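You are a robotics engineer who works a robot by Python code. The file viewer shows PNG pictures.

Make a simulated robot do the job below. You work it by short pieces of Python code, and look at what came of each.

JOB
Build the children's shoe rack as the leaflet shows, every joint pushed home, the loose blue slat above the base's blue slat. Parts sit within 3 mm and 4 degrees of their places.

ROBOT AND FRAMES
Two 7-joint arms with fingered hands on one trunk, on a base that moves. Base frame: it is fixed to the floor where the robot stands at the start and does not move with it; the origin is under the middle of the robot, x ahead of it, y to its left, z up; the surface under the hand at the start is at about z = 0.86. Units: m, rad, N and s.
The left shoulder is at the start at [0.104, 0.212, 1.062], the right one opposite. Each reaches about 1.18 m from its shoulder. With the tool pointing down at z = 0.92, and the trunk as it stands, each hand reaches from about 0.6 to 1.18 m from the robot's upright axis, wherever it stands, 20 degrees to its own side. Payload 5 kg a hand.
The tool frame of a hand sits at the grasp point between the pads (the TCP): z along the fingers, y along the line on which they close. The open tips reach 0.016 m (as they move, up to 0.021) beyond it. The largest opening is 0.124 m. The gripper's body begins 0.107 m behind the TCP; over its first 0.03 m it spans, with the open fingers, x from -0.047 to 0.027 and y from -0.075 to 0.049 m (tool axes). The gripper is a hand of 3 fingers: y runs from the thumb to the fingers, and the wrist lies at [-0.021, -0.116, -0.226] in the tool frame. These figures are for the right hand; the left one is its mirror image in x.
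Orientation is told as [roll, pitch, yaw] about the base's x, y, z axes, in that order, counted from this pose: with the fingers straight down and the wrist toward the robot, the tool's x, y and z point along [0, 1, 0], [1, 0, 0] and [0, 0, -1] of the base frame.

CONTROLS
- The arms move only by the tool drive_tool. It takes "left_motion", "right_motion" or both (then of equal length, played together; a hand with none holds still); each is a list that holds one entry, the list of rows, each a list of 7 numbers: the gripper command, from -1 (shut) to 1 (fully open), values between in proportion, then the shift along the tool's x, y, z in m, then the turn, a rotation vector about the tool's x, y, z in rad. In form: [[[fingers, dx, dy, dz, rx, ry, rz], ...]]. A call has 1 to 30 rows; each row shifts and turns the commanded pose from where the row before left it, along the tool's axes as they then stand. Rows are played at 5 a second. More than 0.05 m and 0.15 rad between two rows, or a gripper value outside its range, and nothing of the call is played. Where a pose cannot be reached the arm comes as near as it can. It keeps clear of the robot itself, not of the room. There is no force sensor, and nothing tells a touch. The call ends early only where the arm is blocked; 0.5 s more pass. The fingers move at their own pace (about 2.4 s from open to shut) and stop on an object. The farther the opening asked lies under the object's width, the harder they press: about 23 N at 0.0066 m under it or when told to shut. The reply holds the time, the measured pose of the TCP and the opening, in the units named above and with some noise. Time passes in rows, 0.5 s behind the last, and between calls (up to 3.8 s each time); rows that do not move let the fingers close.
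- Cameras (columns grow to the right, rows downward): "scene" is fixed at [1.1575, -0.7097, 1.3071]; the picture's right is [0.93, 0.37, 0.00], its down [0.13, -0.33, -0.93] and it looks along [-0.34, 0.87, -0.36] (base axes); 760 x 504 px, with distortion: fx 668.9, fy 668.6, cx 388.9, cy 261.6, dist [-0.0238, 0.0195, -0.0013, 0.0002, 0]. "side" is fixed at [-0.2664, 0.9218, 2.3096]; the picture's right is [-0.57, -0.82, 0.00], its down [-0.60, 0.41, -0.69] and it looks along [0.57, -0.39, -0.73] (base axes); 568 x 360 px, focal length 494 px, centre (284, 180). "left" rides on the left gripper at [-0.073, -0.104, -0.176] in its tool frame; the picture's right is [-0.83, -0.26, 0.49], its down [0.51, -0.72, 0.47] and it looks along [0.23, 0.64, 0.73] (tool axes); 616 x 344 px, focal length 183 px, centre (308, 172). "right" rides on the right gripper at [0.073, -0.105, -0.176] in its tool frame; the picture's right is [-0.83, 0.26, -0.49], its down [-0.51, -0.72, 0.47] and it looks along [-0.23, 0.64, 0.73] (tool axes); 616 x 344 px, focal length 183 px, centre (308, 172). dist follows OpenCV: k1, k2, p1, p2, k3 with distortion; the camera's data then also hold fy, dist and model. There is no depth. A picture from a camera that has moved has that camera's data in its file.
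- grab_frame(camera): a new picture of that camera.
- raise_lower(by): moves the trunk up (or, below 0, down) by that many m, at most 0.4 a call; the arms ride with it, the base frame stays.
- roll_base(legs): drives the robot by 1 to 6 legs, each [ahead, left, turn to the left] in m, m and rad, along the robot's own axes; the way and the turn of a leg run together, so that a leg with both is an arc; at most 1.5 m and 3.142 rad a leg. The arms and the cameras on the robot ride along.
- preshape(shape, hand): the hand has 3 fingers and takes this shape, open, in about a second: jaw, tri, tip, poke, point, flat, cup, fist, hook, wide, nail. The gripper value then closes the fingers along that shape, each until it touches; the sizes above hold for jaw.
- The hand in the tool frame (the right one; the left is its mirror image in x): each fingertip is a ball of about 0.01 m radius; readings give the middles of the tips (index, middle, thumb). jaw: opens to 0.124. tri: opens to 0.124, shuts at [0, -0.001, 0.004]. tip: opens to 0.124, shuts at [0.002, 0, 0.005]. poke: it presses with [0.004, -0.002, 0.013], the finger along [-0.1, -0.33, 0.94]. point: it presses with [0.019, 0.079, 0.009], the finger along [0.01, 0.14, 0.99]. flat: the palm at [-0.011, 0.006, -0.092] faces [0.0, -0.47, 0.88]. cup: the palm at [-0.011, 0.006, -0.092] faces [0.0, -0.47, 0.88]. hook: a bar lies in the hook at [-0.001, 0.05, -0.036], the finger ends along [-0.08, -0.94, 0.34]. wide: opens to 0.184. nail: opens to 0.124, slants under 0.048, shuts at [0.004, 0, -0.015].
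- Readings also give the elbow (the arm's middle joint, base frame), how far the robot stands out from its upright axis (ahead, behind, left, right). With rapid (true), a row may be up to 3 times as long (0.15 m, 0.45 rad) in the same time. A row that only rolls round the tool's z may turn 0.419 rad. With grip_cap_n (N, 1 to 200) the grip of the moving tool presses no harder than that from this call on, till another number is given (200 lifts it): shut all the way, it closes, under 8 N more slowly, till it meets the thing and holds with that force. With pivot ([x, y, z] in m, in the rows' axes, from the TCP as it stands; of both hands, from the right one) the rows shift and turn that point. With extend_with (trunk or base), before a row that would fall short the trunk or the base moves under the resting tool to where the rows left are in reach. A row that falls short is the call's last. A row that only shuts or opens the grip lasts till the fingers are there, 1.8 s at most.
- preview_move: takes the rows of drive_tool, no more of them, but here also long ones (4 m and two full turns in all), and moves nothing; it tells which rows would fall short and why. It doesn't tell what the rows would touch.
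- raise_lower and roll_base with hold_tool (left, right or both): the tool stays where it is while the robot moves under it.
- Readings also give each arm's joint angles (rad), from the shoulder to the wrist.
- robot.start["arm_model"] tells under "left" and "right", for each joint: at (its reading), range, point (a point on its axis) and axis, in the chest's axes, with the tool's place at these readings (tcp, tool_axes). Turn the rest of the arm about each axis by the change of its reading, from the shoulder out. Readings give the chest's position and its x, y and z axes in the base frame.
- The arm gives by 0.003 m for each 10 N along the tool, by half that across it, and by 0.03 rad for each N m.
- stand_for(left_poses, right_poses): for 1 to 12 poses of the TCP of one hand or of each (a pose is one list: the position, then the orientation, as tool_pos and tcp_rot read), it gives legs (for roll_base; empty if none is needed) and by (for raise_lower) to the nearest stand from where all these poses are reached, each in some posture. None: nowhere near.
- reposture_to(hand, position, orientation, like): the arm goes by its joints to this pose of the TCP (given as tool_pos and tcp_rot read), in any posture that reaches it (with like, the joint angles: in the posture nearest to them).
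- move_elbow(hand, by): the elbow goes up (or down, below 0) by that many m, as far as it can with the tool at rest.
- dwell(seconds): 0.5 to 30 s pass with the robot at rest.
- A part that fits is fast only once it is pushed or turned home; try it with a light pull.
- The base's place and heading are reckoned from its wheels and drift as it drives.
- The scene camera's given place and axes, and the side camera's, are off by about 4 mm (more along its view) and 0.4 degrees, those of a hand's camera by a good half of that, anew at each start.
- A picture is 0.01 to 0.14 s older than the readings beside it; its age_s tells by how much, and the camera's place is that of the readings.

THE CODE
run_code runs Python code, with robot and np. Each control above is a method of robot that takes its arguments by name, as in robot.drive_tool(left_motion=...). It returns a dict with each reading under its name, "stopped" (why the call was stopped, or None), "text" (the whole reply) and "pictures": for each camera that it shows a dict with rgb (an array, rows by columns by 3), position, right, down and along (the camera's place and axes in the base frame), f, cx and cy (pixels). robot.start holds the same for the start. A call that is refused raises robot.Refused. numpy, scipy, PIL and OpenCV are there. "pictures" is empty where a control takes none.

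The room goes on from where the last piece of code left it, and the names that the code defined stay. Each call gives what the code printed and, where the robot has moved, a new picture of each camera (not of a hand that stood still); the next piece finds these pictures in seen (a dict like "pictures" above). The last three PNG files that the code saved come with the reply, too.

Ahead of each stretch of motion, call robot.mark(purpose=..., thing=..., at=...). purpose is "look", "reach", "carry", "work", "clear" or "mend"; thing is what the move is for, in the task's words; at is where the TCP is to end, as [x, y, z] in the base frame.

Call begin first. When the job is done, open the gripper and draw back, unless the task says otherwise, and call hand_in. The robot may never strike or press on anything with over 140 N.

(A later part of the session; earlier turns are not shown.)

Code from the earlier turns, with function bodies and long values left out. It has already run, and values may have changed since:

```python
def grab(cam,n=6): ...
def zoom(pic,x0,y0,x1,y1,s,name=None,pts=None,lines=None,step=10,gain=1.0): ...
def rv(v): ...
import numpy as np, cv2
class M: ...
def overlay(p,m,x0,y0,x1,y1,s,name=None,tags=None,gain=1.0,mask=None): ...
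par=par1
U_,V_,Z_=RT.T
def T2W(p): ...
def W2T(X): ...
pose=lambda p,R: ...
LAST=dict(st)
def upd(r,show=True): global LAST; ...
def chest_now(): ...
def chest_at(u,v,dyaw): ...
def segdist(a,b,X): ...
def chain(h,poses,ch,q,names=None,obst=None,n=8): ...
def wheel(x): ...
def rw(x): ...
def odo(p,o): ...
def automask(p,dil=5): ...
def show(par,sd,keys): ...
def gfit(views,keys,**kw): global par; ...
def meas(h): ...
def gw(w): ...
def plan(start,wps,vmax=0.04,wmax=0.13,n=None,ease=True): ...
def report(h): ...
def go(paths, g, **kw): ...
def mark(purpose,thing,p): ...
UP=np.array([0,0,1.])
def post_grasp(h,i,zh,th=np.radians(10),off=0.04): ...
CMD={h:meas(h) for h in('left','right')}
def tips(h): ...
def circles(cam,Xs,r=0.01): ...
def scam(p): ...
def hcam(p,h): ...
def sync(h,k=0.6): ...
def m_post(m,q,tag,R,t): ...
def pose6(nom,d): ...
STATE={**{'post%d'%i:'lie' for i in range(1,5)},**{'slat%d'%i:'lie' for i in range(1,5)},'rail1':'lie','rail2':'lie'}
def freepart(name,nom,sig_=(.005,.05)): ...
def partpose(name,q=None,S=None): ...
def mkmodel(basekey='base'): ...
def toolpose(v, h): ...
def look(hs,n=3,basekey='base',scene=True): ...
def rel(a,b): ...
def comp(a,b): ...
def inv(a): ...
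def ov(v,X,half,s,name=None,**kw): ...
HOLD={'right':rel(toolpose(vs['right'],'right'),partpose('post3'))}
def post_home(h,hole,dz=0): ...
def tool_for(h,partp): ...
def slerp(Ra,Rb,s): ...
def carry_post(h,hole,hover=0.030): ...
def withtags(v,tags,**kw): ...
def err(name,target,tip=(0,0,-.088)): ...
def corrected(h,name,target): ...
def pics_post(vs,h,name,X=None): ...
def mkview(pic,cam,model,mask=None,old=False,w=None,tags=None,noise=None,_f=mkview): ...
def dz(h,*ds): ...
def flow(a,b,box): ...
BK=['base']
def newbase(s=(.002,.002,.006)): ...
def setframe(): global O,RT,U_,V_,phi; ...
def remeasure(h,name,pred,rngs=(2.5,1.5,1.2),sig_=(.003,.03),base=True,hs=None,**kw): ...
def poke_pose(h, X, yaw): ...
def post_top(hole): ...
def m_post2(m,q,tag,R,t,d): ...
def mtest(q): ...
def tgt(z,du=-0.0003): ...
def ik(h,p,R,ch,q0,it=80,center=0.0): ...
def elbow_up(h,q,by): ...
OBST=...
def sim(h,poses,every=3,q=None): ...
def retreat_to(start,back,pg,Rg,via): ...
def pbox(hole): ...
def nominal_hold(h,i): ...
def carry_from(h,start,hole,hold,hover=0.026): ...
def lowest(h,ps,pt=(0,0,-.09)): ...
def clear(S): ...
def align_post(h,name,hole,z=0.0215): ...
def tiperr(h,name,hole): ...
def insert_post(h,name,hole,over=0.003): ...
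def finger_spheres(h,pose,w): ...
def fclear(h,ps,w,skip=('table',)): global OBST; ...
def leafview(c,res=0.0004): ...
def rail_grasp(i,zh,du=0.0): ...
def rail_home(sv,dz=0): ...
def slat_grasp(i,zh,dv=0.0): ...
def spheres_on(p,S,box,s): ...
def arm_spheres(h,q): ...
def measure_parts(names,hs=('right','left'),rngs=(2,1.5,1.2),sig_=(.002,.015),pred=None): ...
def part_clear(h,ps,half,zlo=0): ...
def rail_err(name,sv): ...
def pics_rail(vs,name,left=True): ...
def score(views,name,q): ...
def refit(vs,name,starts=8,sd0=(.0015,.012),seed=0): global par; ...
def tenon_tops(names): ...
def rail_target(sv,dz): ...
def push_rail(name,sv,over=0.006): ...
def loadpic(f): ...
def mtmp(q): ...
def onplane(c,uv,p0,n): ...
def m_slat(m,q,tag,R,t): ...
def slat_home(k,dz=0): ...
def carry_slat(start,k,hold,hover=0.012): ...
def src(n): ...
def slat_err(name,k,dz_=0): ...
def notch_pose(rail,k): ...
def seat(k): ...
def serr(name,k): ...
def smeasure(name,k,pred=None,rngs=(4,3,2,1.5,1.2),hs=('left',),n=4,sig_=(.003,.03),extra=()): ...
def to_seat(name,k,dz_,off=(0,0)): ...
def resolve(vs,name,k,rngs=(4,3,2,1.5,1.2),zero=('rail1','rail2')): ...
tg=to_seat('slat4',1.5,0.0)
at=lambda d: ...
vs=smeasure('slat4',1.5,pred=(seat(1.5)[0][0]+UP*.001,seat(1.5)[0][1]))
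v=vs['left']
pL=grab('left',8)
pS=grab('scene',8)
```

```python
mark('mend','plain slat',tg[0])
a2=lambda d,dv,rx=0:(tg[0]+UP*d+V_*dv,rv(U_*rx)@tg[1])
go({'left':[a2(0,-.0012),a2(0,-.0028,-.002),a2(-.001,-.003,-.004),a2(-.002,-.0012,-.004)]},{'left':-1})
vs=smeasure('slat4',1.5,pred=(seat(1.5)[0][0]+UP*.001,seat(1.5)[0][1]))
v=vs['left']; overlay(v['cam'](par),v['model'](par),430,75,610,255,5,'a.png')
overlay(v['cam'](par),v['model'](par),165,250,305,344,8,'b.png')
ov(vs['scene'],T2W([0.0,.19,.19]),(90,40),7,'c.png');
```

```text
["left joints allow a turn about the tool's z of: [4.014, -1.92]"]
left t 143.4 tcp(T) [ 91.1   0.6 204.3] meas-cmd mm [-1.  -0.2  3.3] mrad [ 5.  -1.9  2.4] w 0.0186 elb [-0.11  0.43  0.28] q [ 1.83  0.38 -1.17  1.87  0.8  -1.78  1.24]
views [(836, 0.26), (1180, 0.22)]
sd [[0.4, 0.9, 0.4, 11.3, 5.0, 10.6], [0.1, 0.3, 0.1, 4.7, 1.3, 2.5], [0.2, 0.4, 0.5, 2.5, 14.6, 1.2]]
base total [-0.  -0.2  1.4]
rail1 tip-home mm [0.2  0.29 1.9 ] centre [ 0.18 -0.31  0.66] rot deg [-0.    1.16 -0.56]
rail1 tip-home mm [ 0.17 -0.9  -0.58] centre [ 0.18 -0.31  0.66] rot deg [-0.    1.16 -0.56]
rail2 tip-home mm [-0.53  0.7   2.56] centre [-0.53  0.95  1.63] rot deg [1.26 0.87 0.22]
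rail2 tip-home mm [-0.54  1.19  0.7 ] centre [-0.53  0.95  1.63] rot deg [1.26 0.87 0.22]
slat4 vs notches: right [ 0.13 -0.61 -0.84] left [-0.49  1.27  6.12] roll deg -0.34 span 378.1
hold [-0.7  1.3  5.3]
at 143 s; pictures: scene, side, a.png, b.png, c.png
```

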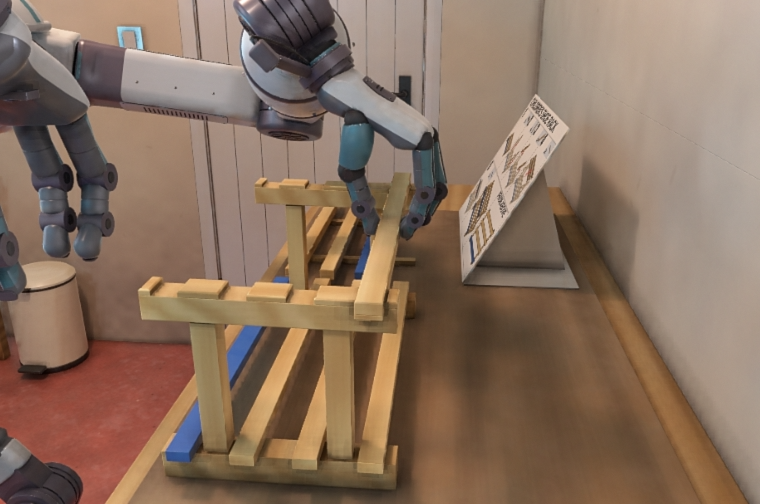

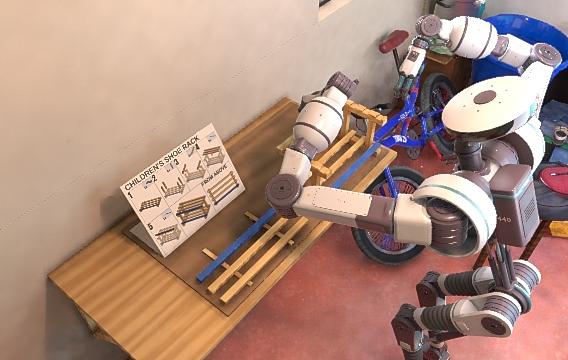

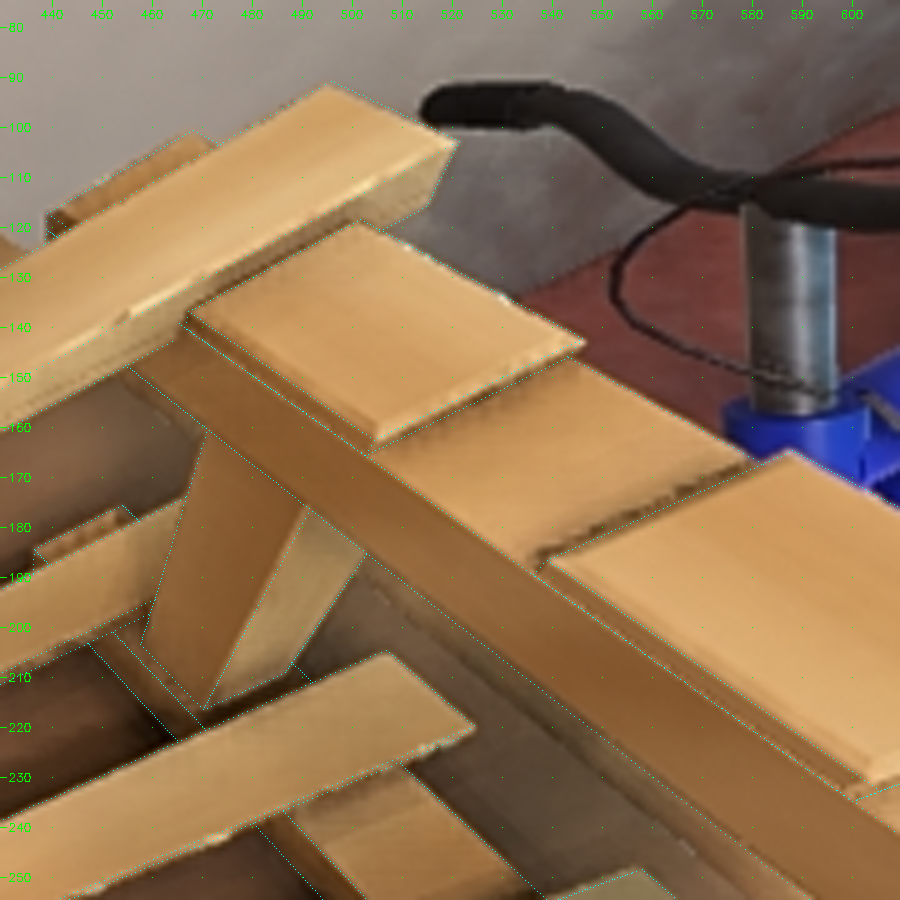

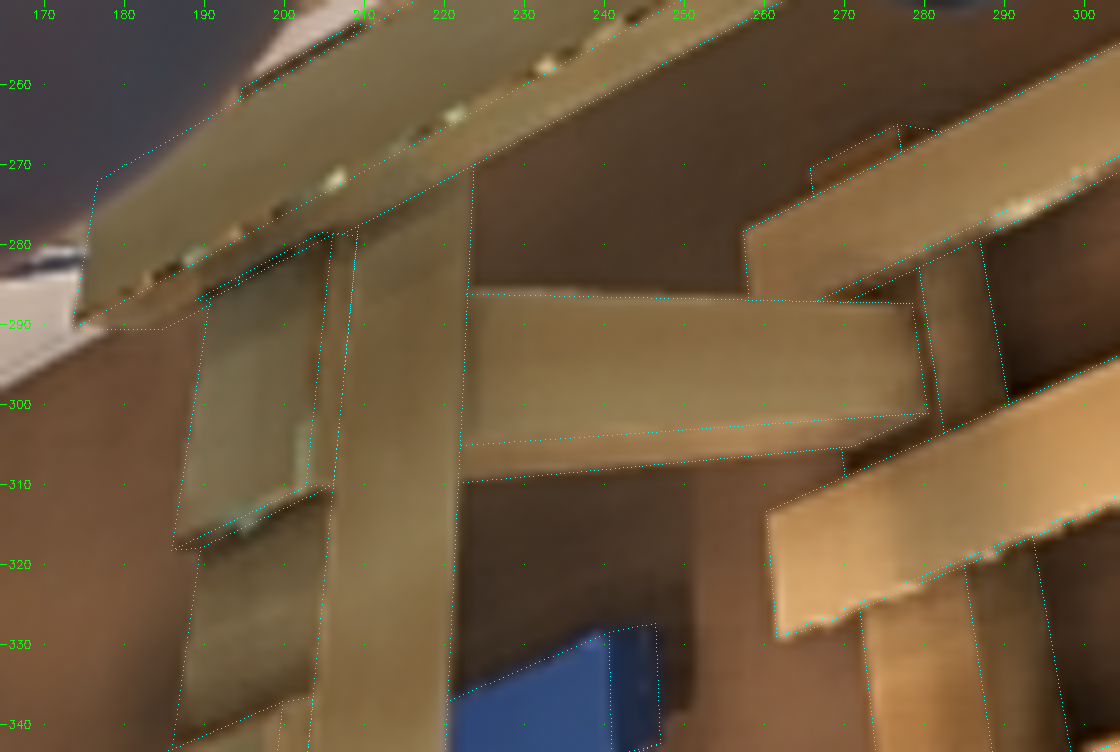

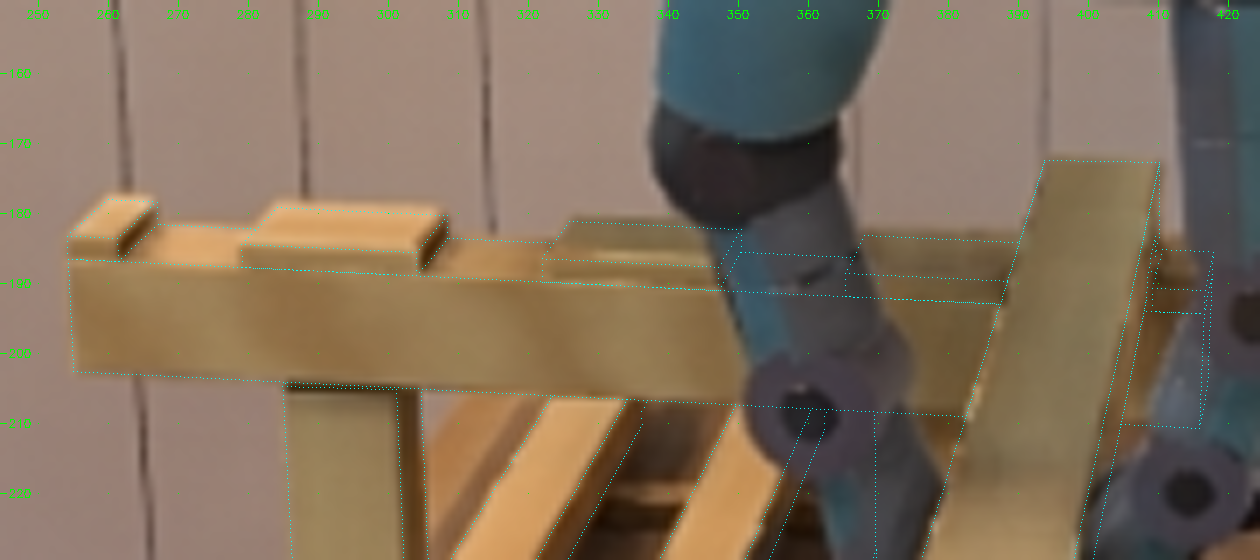

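```python
go({'left':[a2(.005,-.0012,.008),a2(.005,-.0012,.008)]},{'left':-1})
pp=partpose('slat4')
vs=smeasure('slat4',1.5,pred=(pp[0]+UP*.002,pp[1]))
slat_err('slat4',1.5)
v=vs['left']; overlay(v['cam'](par),v['model'](par),430,75,610,255,5,'a.png')
overlay(v['cam'](par),v['model'](par),165,250,305,344,8,'b.png')
ov(vs['scene'],T2W([0.0,.19,.19]),(90,40),7,'c.png');
```

```text
["left joints allow a turn about the tool's z of: [4.014, -1.92]"]
left t 144.2 tcp(T) [ 92.2  -0.3 208.1] meas-cmd mm [-0.1 -1.1  0.1] mrad [ 3.  -0.  -1.6] w 0.0181 elb [-0.11  0.43  0.28] q [ 1.83  0.38 -1.17  1.87  0.81 -1.79  1.23]
views [(858, 0.29), (1204, 0.21)]
sd [[0.3, 0.9, 0.4, 11.1, 4.6, 10.6], [0.1, 0.2, 0.1, 4.7, 1.4, 2.6], [0.2, 1.0, 0.5, 2.7, 14.4, 1.2]]
base total [-0.  -0.2  1.4]
rail1 tip-home mm [ 0.29  0.43 -0.08] centre [ 0.29  0.41 -0.18] rot deg [-0.15  0.09 -0.02]
rail1 tip-home mm [ 0.29  0.38 -0.28] centre [ 0.29  0.41 -0.18] rot deg [-0.15  0.09 -0.02]
rail2 tip-home mm [-0.41  0.66  0.41] centre [-0.41  1.03  0.46] rot deg [ 0.77 -0.05  0.35]
rail2 tip-home mm [-0.41  1.4   0.52] centre [-0.41  1.03  0.46] rot deg [ 0.77 -0.05  0.35]
slat4 vs notches: right [ 0.85 -0.39 -0.31] left [-0.45  0.29  9.38] roll deg -0.25 span 379.2
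hold [ 1.7 -0.1  6.3]
slat4 tip-home mm [0.41 0.83 0.24] centre [0.15 0.78 4.64] rot deg [ 1.33 -0.25  0.08]
slat4 tip-home mm [-0.12  0.73  9.04] centre [0.15 0.78 4.64] rot deg [ 1.33 -0.25  0.08]
at 144 s; pictures: scene, left, side, a.png, b.png, c.png
```

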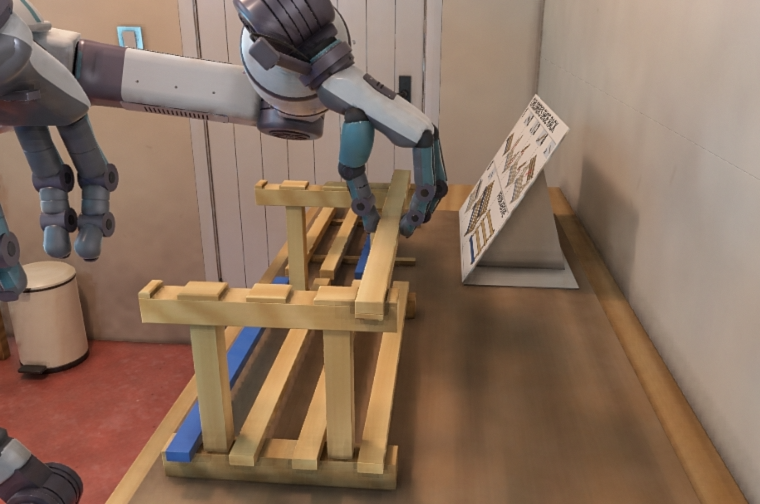

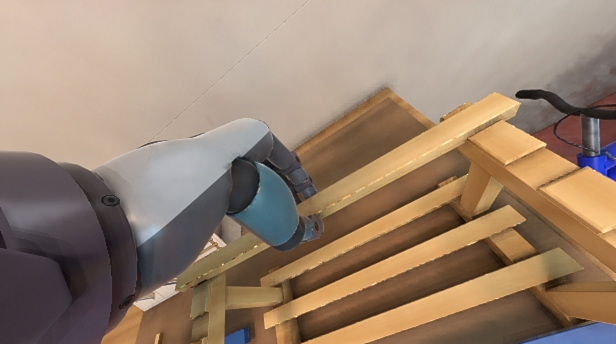

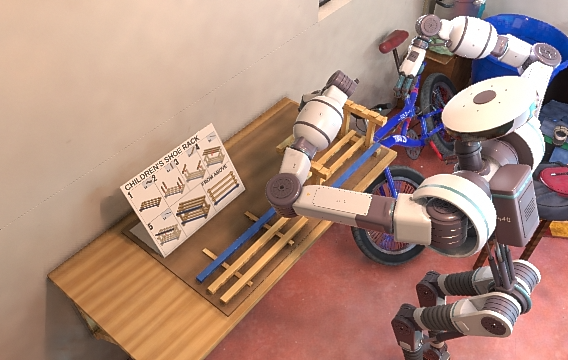

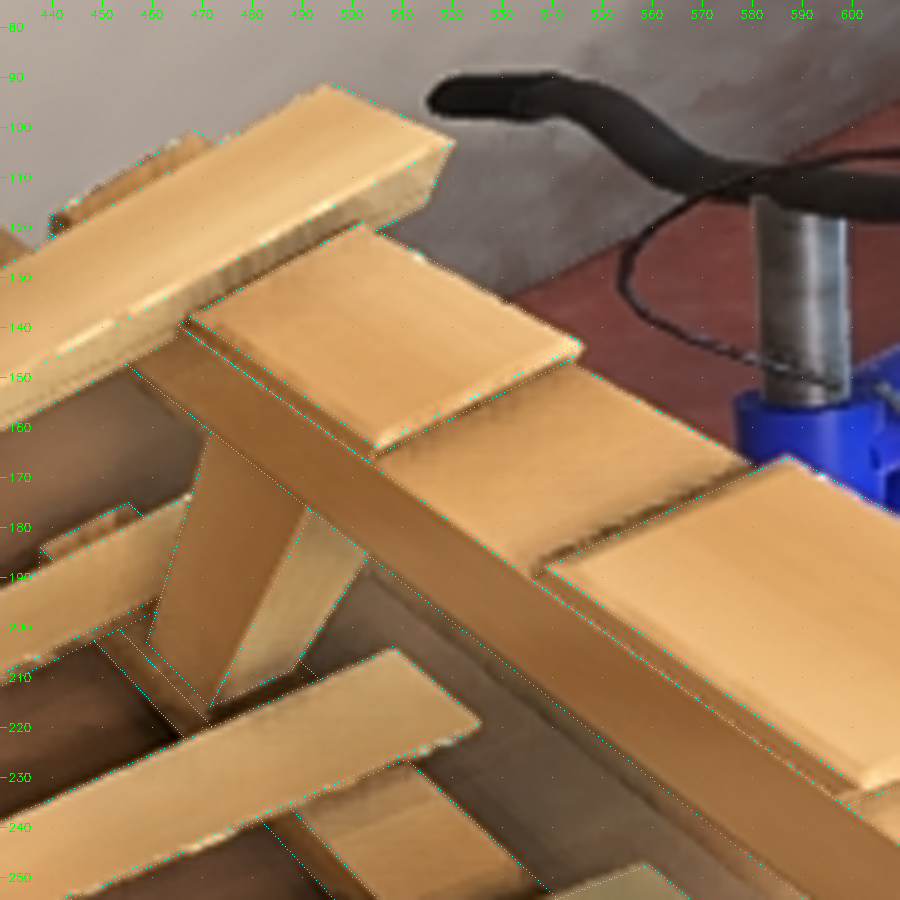

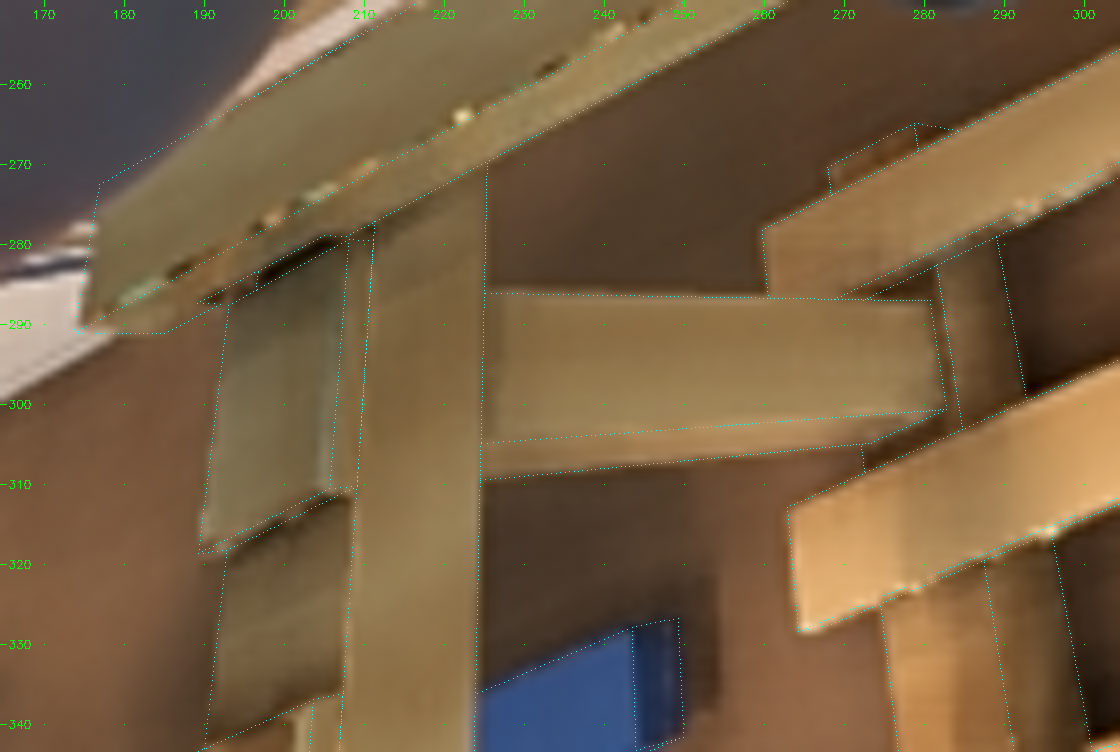

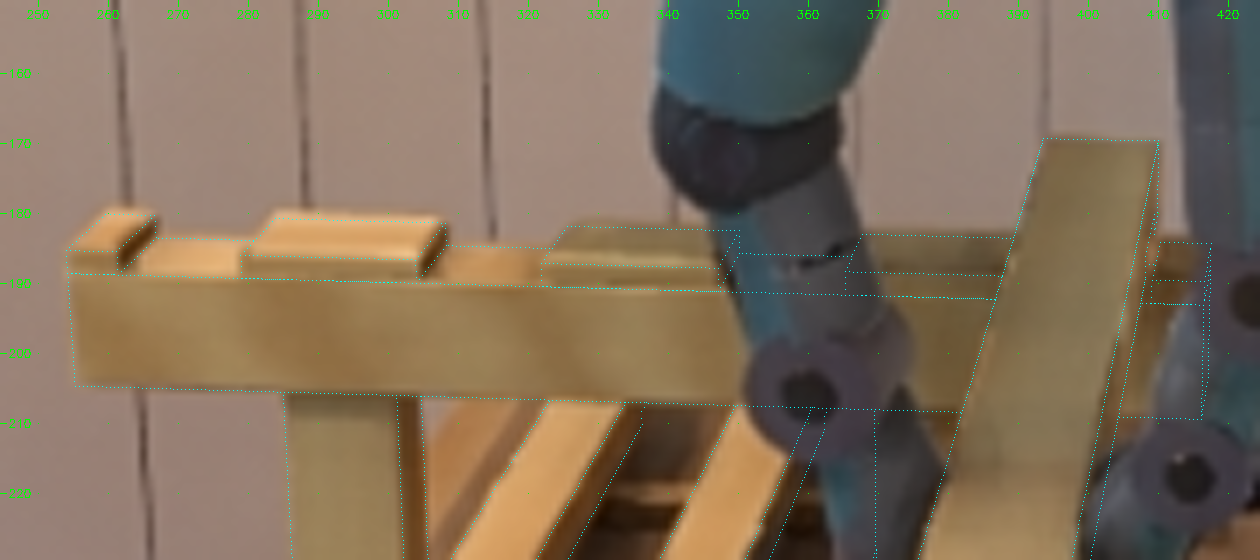

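```python
def nudge(du_r=0,du_l=0,dv=0,dz_r=0,dz_l=0,base=None):
    p,R=base or CMD['left']; w=U_*(dz_l-dz_r)/.38-UP*(du_l-du_r)/.38
    return (p+U_*(du_r+du_l)/2+V_*dv+UP*(dz_r+dz_l)/2,rv(w)@R)
pp=partpose('slat4'); h0=rel(CMD['left'],pp)
n1=nudge(-.0002,.0009,-.0006,.0005,-.003)
go({'left':[n1,n1]},{'left':-1})
vs=smeasure('slat4',1.5,pred=comp(CMD['left'],h0))
slat_err('slat4',1.5)
v=vs['left']; overlay(v['cam'](par),v['model'](par),165,250,305,344,8,'b.png')
ov(vs['scene'],T2W([0.0,.19,.19]),(90,40),7,'c.png');
```

```text
["left joints allow a turn about the tool's z of: [4.014, -1.92]"]
left t 144.8 tcp(T) [ 93.2  -1.7 206.4] meas-cmd mm [ 0.6 -1.8 -0.3] mrad [ 3.2 -0.9 -5.7] w 0.0181 elb [-0.11  0.43  0.28] q [ 1.83  0.38 -1.16  1.87  0.81 -1.78  1.23]
views [(863, 0.23), (1206, 0.21)]
sd [[0.3, 0.9, 0.4, 10.5, 4.7, 10.6], [0.1, 0.3, 0.1, 4.7, 1.4, 2.6], [0.2, 1.0, 0.5, 2.6, 14.1, 1.1]]
base total [-0.  -0.2  1.4]
rail1 tip-home mm [ 0.21  0.31 -0.19] centre [ 0.21  0.25 -0.32] rot deg [-0.35  0.12 -0.05]
rail1 tip-home mm [ 0.21  0.2  -0.45] centre [ 0.21  0.25 -0.32] rot deg [-0.35  0.12 -0.05]
rail2 tip-home mm [-0.57  0.78  0.34] centre [-0.57  0.82  0.41] rot deg [ 0.85 -0.07  0.04]
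rail2 tip-home mm [-0.57  0.86  0.48] centre [-0.57  0.82  0.41] rot deg [ 0.85 -0.07  0.04]
slat4 vs notches: right [ 0.99 -0.84  0.09] left [ 0.36 -0.77  7.51] roll deg -0.44 span 379.9
hold [2.  0.3 6.1]
slat4 tip-home mm [ 0.39 -0.38  0.61] centre [ 0.51 -0.41  3.8 ] rot deg [ 0.96 -0.44 -0.04]
slat4 tip-home mm [ 0.64 -0.43  6.99] centre [ 0.51 -0.41  3.8 ] rot deg [ 0.96 -0.44 -0.04]
at 145 s; pictures: scene, side, b.png, c.png
```

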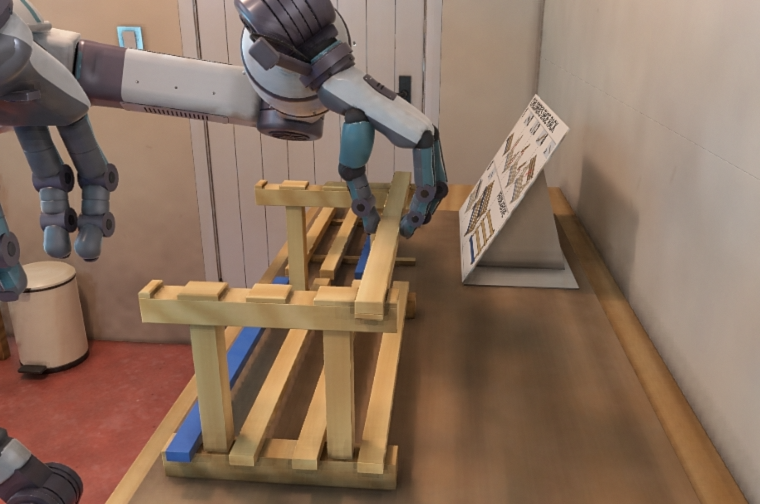

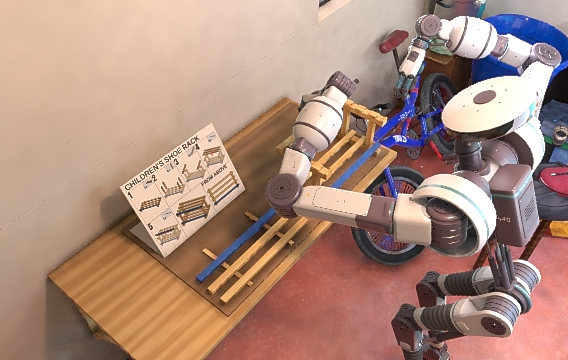

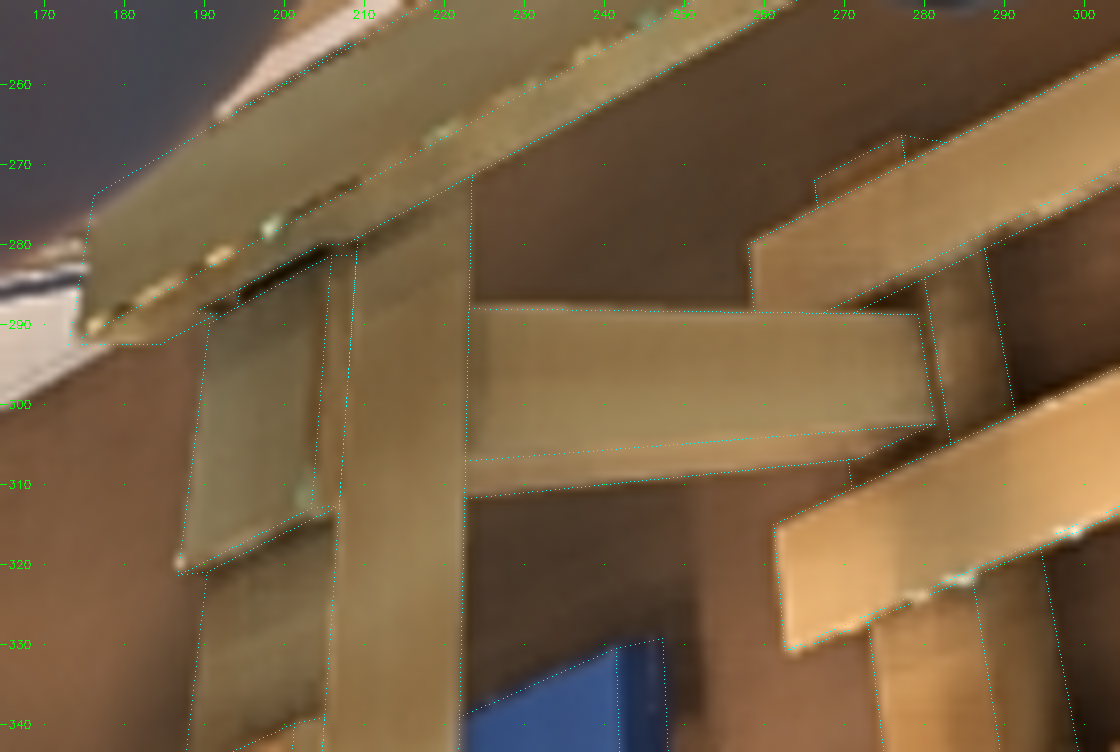

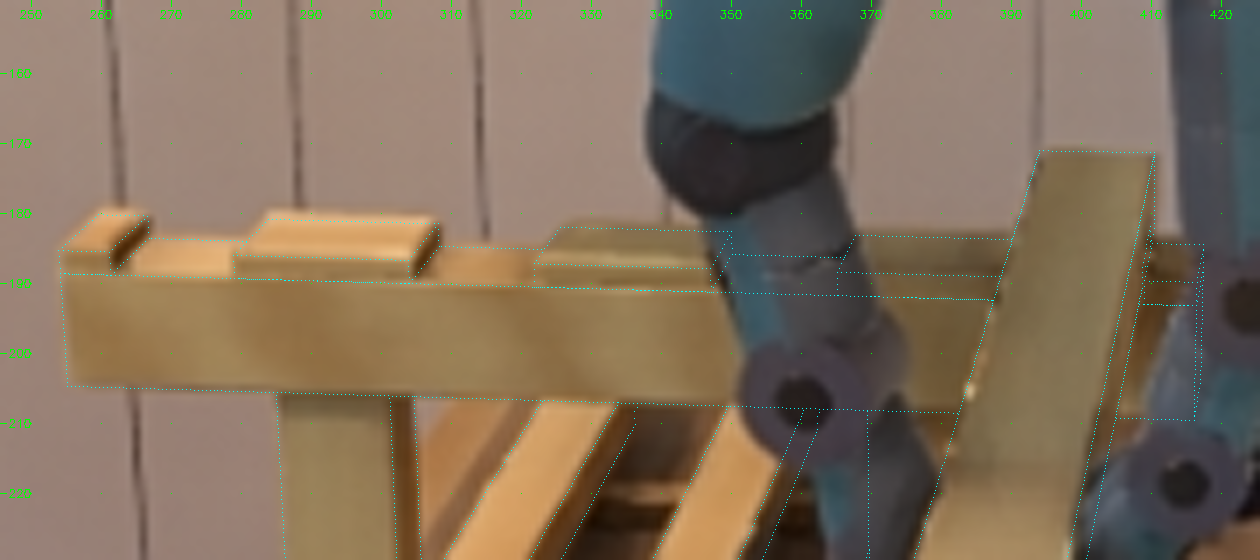

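```python
mark('work','plain slat',tg[0])
b0=CMD['left']
n1=nudge(0,0,.0001,0,-.004,b0); n2=nudge(0,0,.0001,-.001,-.0085,b0)
go({'left':[n1,n2,n2]},{'left':-1})
s_=seat(1.5)[0]
vs=smeasure('slat4',1.5,pred=(s_[0]+UP*.001,rv(U_*.005)@s_[1]))
slat_err('slat4',1.5)
v=vs['left']; overlay(v['cam'](par),v['model'](par),165,250,305,344,8,'b.png')
ov(vs['scene'],T2W([0.0,.19,.19]),(90,40),7,'c.png');
```

```text
["left joints allow a turn about the tool's z of: [4.014, -1.92]"]
left t 145.5 tcp(T) [ 92.2  -0.  201.9] meas-cmd mm [-0.4 -0.3 -0.1] mrad [ 2.9 -3.7  3.3] w 0.0181 elb [-0.11  0.43  0.27] q [ 1.82  0.39 -1.16  1.88  0.8  -1.76  1.24]
views [(844, 0.27), (1199, 0.21)]
sd [[0.3, 0.8, 0.4, 10.6, 4.9, 10.3], [0.1, 0.3, 0.1, 4.5, 1.3, 2.5], [0.2, 0.6, 0.5, 2.4, 14.5, 1.0]]
base total [-0.  -0.2  1.4]
rail1 tip-home mm [-0.15  1.1  -0.42] centre [-0.15  1.02 -0.36] rot deg [-0.52 -0.06 -0.07]
rail1 tip-home mm [-0.15  0.94 -0.3 ] centre [-0.15  1.02 -0.36] rot deg [-0.52 -0.06 -0.07]
rail2 tip-home mm [-0.25  0.77  0.43] centre [-0.25  0.95  0.49] rot deg [ 0.8  -0.06  0.17]
rail2 tip-home mm [-0.25  1.14  0.55] centre [-0.25  0.95  0.49] rot deg [ 0.8  -0.06  0.17]
slat4 vs notches: right [ 0.67 -0.54 -0.9 ] left [ 0.02 -0.86 -0.73] roll deg -0.44 span 380.3
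hold [ 1.  -1.8  5.5]
slat4 tip-home mm [ 0.4   0.3  -0.33] centre [ 0.12  0.3  -0.66] rot deg [-0.1  -0.44  0.09]
slat4 tip-home mm [-0.16  0.3  -1.  ] centre [ 0.12  0.3  -0.66] rot deg [-0.1  -0.44  0.09]
at 146 s; pictures: scene, left, side, b.png, c.png
```

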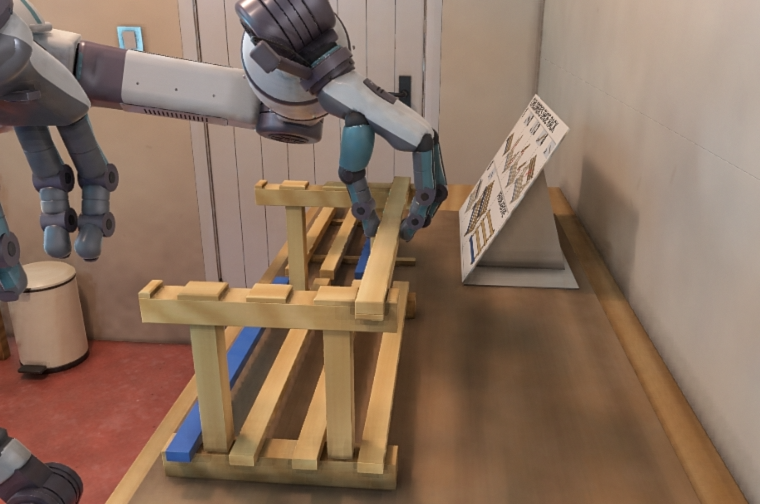

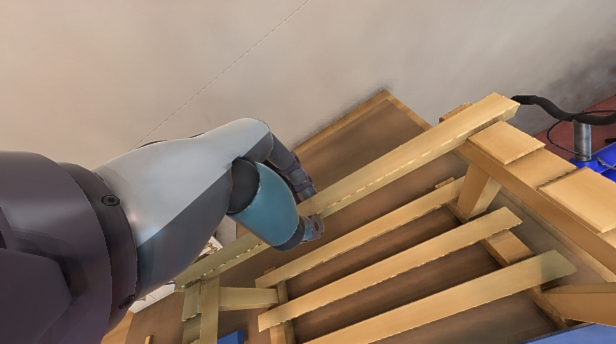

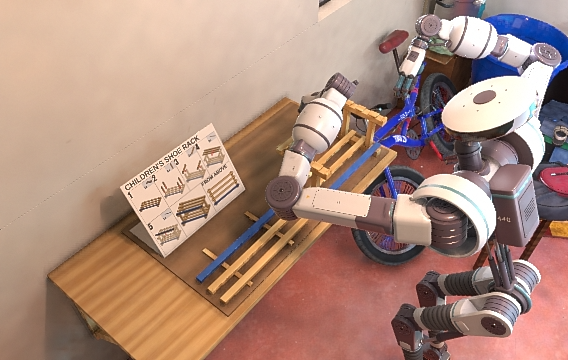

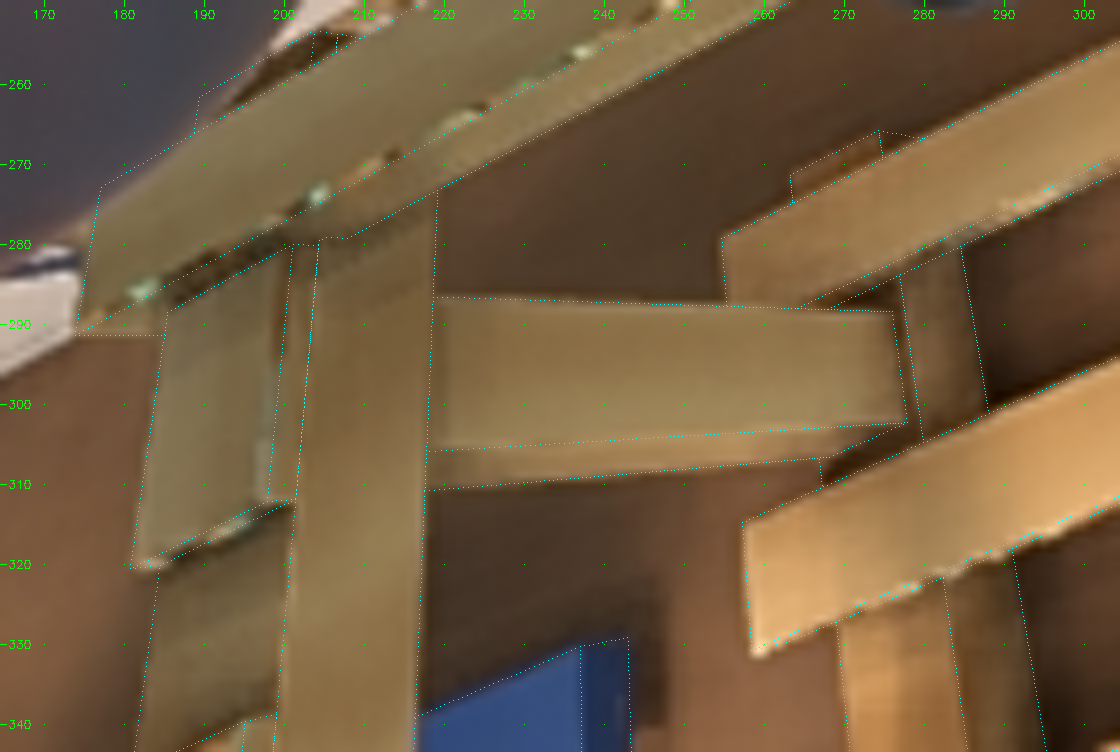

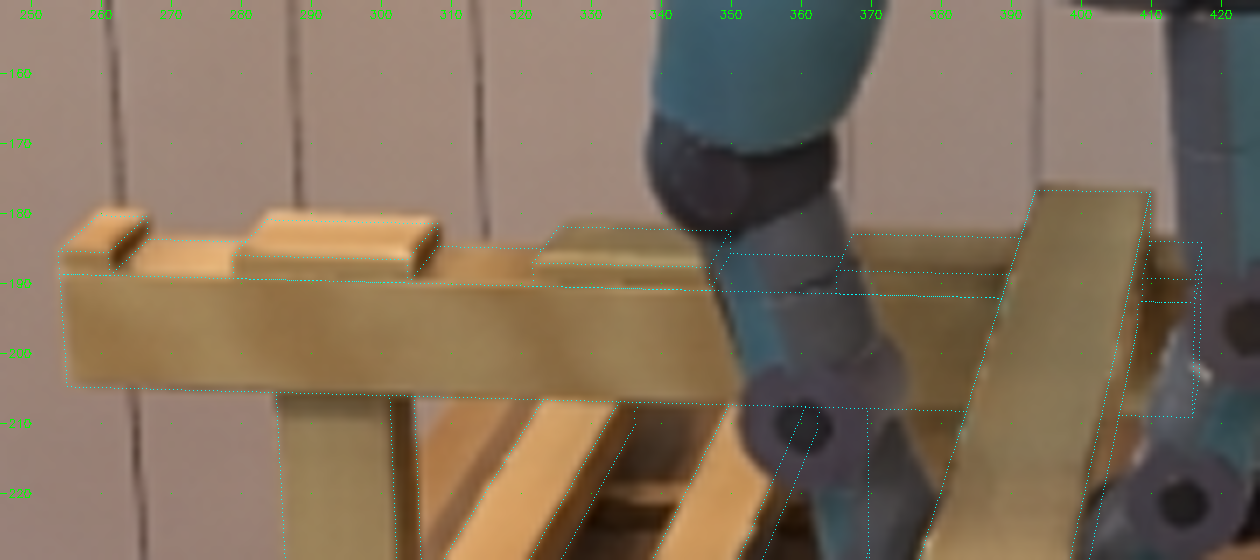

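```python
pS=vs['scene']['cam'](par)
t,R=partpose('slat4')
L=[]
for v_ in (-0.009,):
    for du in (0,.012,.03,.04,.046,.05,-.012,-.03,-.04,-.046): L.append([t+U_*du+V_*v_+UP*.0085,t+U_*du+V_*v_-UP*.0085])
    L.append([t+U_*-.06+V_*v_+UP*.0085,t+U_*.06+V_*v_+UP*.0085])
zoom(pS,335,170,455,255,10,'a.png',lines=L,gain=1.3)
print(W2T(tips('left')).round(4),W2T(t))
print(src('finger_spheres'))
```

```text
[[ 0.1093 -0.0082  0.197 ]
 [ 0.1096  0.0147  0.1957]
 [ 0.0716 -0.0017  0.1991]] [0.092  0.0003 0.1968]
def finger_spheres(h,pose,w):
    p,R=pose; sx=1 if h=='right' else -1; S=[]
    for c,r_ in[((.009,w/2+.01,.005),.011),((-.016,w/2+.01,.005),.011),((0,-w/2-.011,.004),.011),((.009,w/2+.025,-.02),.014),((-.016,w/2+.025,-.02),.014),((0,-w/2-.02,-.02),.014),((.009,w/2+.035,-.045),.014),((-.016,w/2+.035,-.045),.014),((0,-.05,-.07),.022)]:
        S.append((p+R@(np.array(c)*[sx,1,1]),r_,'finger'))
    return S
at 146 s; pictures: a.png
```

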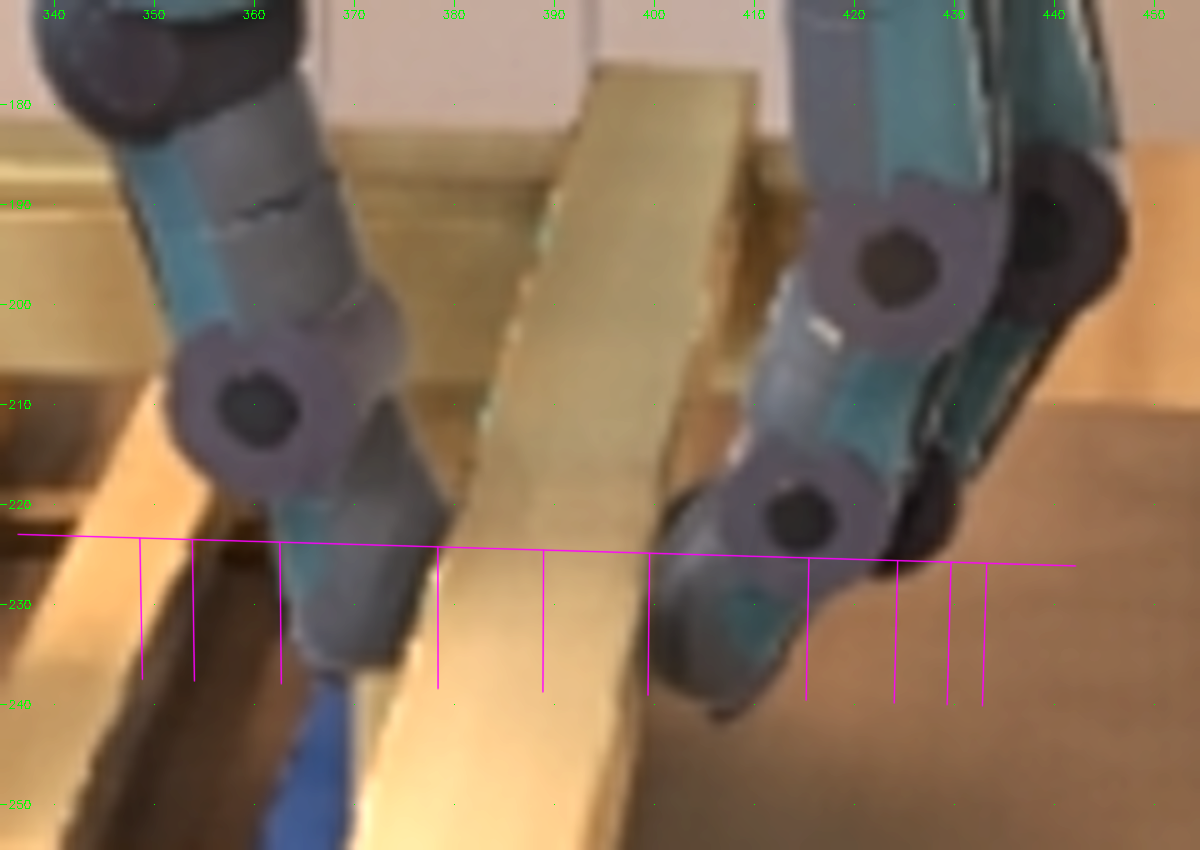

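```python
def to_slat(i,start,off=-.001,zh=0.0245,pre=.03):
    g=slat_grasp(i,zh); g=(g[0]+U_*off,g[1]); a=W2T(start[0]); b=W2T(g[0])
    ps=plan(start,[(T2W([a[0],a[1]+.003,.245]),slerp(start[1],g[1],.2)),(T2W([a[0]+(b[0]-a[0])*.3,.16,.265]),g[1]),(T2W([a[0]+(b[0]-a[0])*.75,.34,.235]),g[1]),(T2W([b[0],b[1]-.012,.115]),g[1]),(g[0]+UP*pre,g[1])],vmax=.045)
    return g,ps
OBST['top4']=([.08,-.22,.188],[.104,.22,.206])
g1,ps1=to_slat(1,CMD['left'])
q=sim('left',ps1+[g1]); fclear('left',ps1,.032)
hold=rel(g1,partpose('slat1'))
psc=carry_slat(g1,0.5,hold,hover=.013)
q=sim('left',psc,q=q)
```

```text
2 tcp [0.077 0.053 0.259] e0.000 q [ 1.94  0.5  -1.16  1.95  0.95 -1.78  1.25] m0.23 dq0.09 elb [-0.13  0.48  0.33] clr 0.115 hand/top4
5 tcp [0.029 0.177 0.265] e0.000 q [ 1.97  0.8  -1.17  2.15  1.08 -1.71  1.22] m0.30 dq0.10 elb [-0.2   0.6   0.35] clr 0.126 hand/top4
8 tcp [-0.029  0.296  0.247] e0.000 q [ 1.93  1.14 -1.14  2.32  1.16 -1.58  1.13] m0.19 dq0.12 elb [-0.33  0.7   0.35] clr 0.141 hand/railL
11 tcp [-0.073  0.413  0.202] e0.000 q [ 1.82  1.49 -1.15  2.39  1.18 -1.32  0.94] m0.13 dq0.11 elb [-0.48  0.76  0.36] clr 0.203 cam/railL
14 tcp [-0.095  0.5    0.107] e0.000 q [ 1.68  1.7  -1.3   2.34  1.07 -0.98  0.83] m0.17 dq0.11 elb [-0.58  0.76  0.38] clr 0.142 hand/slats
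17 tcp [-0.095  0.51   0.024] e0.000 q [ 1.59  1.67 -1.43  2.3   0.87 -0.84  0.93] m0.22 dq0.08 elb [-0.57  0.77  0.37] clr 0.060 hand/slats
left 18 rows; worst clearance 0.060 hand/slats row 17 max err 0.0001
finger clearance [0.006, 0.03, 0.037, 0.041, 0.043, 0.048, 0.046, 0.056, 0.081, 0.115, 0.151, 0.159, 0.134, 0.103, 0.064, 0.029, 0.012] finger/top4
2 tcp [-0.095  0.507  0.109] e0.000 q [ 1.68  1.71 -1.3   2.33  1.08 -0.97  0.81] m0.18 dq0.09 elb [-0.58  0.76  0.38] clr 0.144 hand/slats
5 tcp [-0.087  0.473  0.217] e0.000 q [ 1.81  1.63 -1.12  2.35  1.28 -1.24  0.79] m0.17 dq0.10 elb [-0.55  0.76  0.38] clr 0.252 hand/slats
8 tcp [-0.063  0.37   0.249] e0.000 q [ 1.87  1.35 -1.07  2.37  1.23 -1.48  1.  ] m0.14 dq0.10 elb [-0.42  0.74  0.36] clr 0.193 hand/railL
11 tcp [-0.035  0.259  0.255] e0.000 q [ 1.94  1.04 -1.12  2.34  1.15 -1.66  1.2 ] m0.18 dq0.10 elb [-0.29  0.68  0.35] clr 0.130 hand/railL
14 tcp [0.003 0.151 0.252] e0.000 q [ 2.02  0.78 -1.25  2.21  1.08 -1.71  1.33] m0.30 dq0.08 elb [-0.19  0.59  0.36] clr 0.116 hand/railL
17 tcp [0.03  0.04  0.241] e0.000 q [ 2.09  0.54 -1.37  2.06  1.05 -1.7   1.45] m0.31 dq0.08 elb [-0.13  0.49  0.38] clr 0.103 hand/top4
20 tcp [ 0.03  -0.     0.216] e0.000 q [ 2.12  0.46 -1.46  2.02  1.03 -1.66  1.52] m0.35 dq0.02 elb [-0.12  0.46  0.39] clr 0.080 hand/top4
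21 tcp [ 0.03  -0.     0.216] e0.000 q [ 2.13  0.46 -1.48  2.02  1.04 -1.64  1.53] m0.36 dq0.02 elb [-0.12  0.46  0.4 ] clr 0.080 hand/top4
left 22 rows; worst clearance 0.075 hand/slats row 0 max err 0.0000
at 146 s; pictures: none, as the robot has not moved
```

```python
mark('clear','plain slat',CMD['left'][0]+UP*.04)
go({'left':dz('left',0)},{'left':gw(.033)})
assert LAST['left_gripper_width']>.029
mark('reach','plain slat',g1[0])
go({'left':ps1+[ps1[-1]]},{'left':gw(.033)})
print(W2T(tips('left')).round(4))
keys=[freepart(n_,partpose(n_),(.002,.015)) for n_ in ['rail1','rail2','slat4']]+[newbase()]
vs=look(['left'],basekey=BK[-1])
sd=gfit(list(vs.values()),keys+['slat1','slat2','slat3'],rngs=(2.5,2,1.5,1.2)); setframe()
print({k:(par[k],sd[k]) for k in ['slat1','slat2','slat3']}, par[vs['left']['nk']])
rail_err('rail1',1); rail_err('rail2',-1); serr('slat4',1.5)
print(W2T(toolpose(vs['left'],'left')[0]),W2T(slat_grasp(1,.0245)[0]))
v=vs['left']; overlay(v['cam'](par),v['model'](par),160,60,600,344,3,'a.png');
```

```text
["left joints allow a turn about the tool's z of: [4.014, -1.92]"]
left t 146.7 tcp(T) [ 93.3  -0.4 202.2] meas-cmd mm [ 0.7 -0.6  0.2] mrad [ 4.9 -3.7  4.3] w 0.0343 elb [-0.11  0.43  0.27] q [ 1.82  0.39 -1.16  1.88  0.8  -1.76  1.24]
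["left joints allow a turn about the tool's z of: [3.84, -2.094]"]
left t 150.6 tcp(T) [-93.7 511.3  54.8] meas-cmd mm [1.1 1.5 0.3] mrad [ 2.   2.  -0.8] w 0.0343 elb [-0.57  0.76  0.4 ] q [ 1.33  1.7  -1.13  2.31  0.94 -0.85  0.91]
[[-0.0677  0.503   0.0499]
 [-0.0671  0.5277  0.05  ]
 [-0.1222  0.5117  0.0509]]
views [(488, 0.16), (1257, 0.2)]
{'slat1': (array([0.5737, 0.4064, 0.2859]), array([0.0003, 0.0004, 0.0014])), 'slat2': (array([0.6296, 0.4227, 0.2863]), array([0.0003, 0.0005, 0.0016])), 'slat3': (array([0.6878, 0.434 , 0.2871]), array([0.0006, 0.0006, 0.004 ]))} [-0.0002 -0.0014 -0.0002  0.0014  0.0003 -0.0021]
rail1 tip-home mm [ 0.08  1.24 -0.4 ] centre [ 0.08  1.1  -0.11] rot deg [-0.22 -0.27 -0.13]
rail1 tip-home mm [0.08 0.97 0.17] centre [ 0.08  1.1  -0.11] rot deg [-0.22 -0.27 -0.13]
rail2 tip-home mm [-0.03  0.27  0.55] centre [-0.03  0.41  0.65] rot deg [ 0.72 -0.09  0.12]
rail2 tip-home mm [-0.03  0.54  0.74] centre [-0.03  0.41  0.65] rot deg [ 0.72 -0.09  0.12]
slat4 vs notches: right [ 0.61 -0.15 -1.11] left [-0.01 -0.9  -1.88] roll deg -0.68 span 380.7
[-0.0927  0.5103  0.0556] [-0.094   0.5105  0.0245]
at 151 s; pictures: scene, left, side, a.png
```

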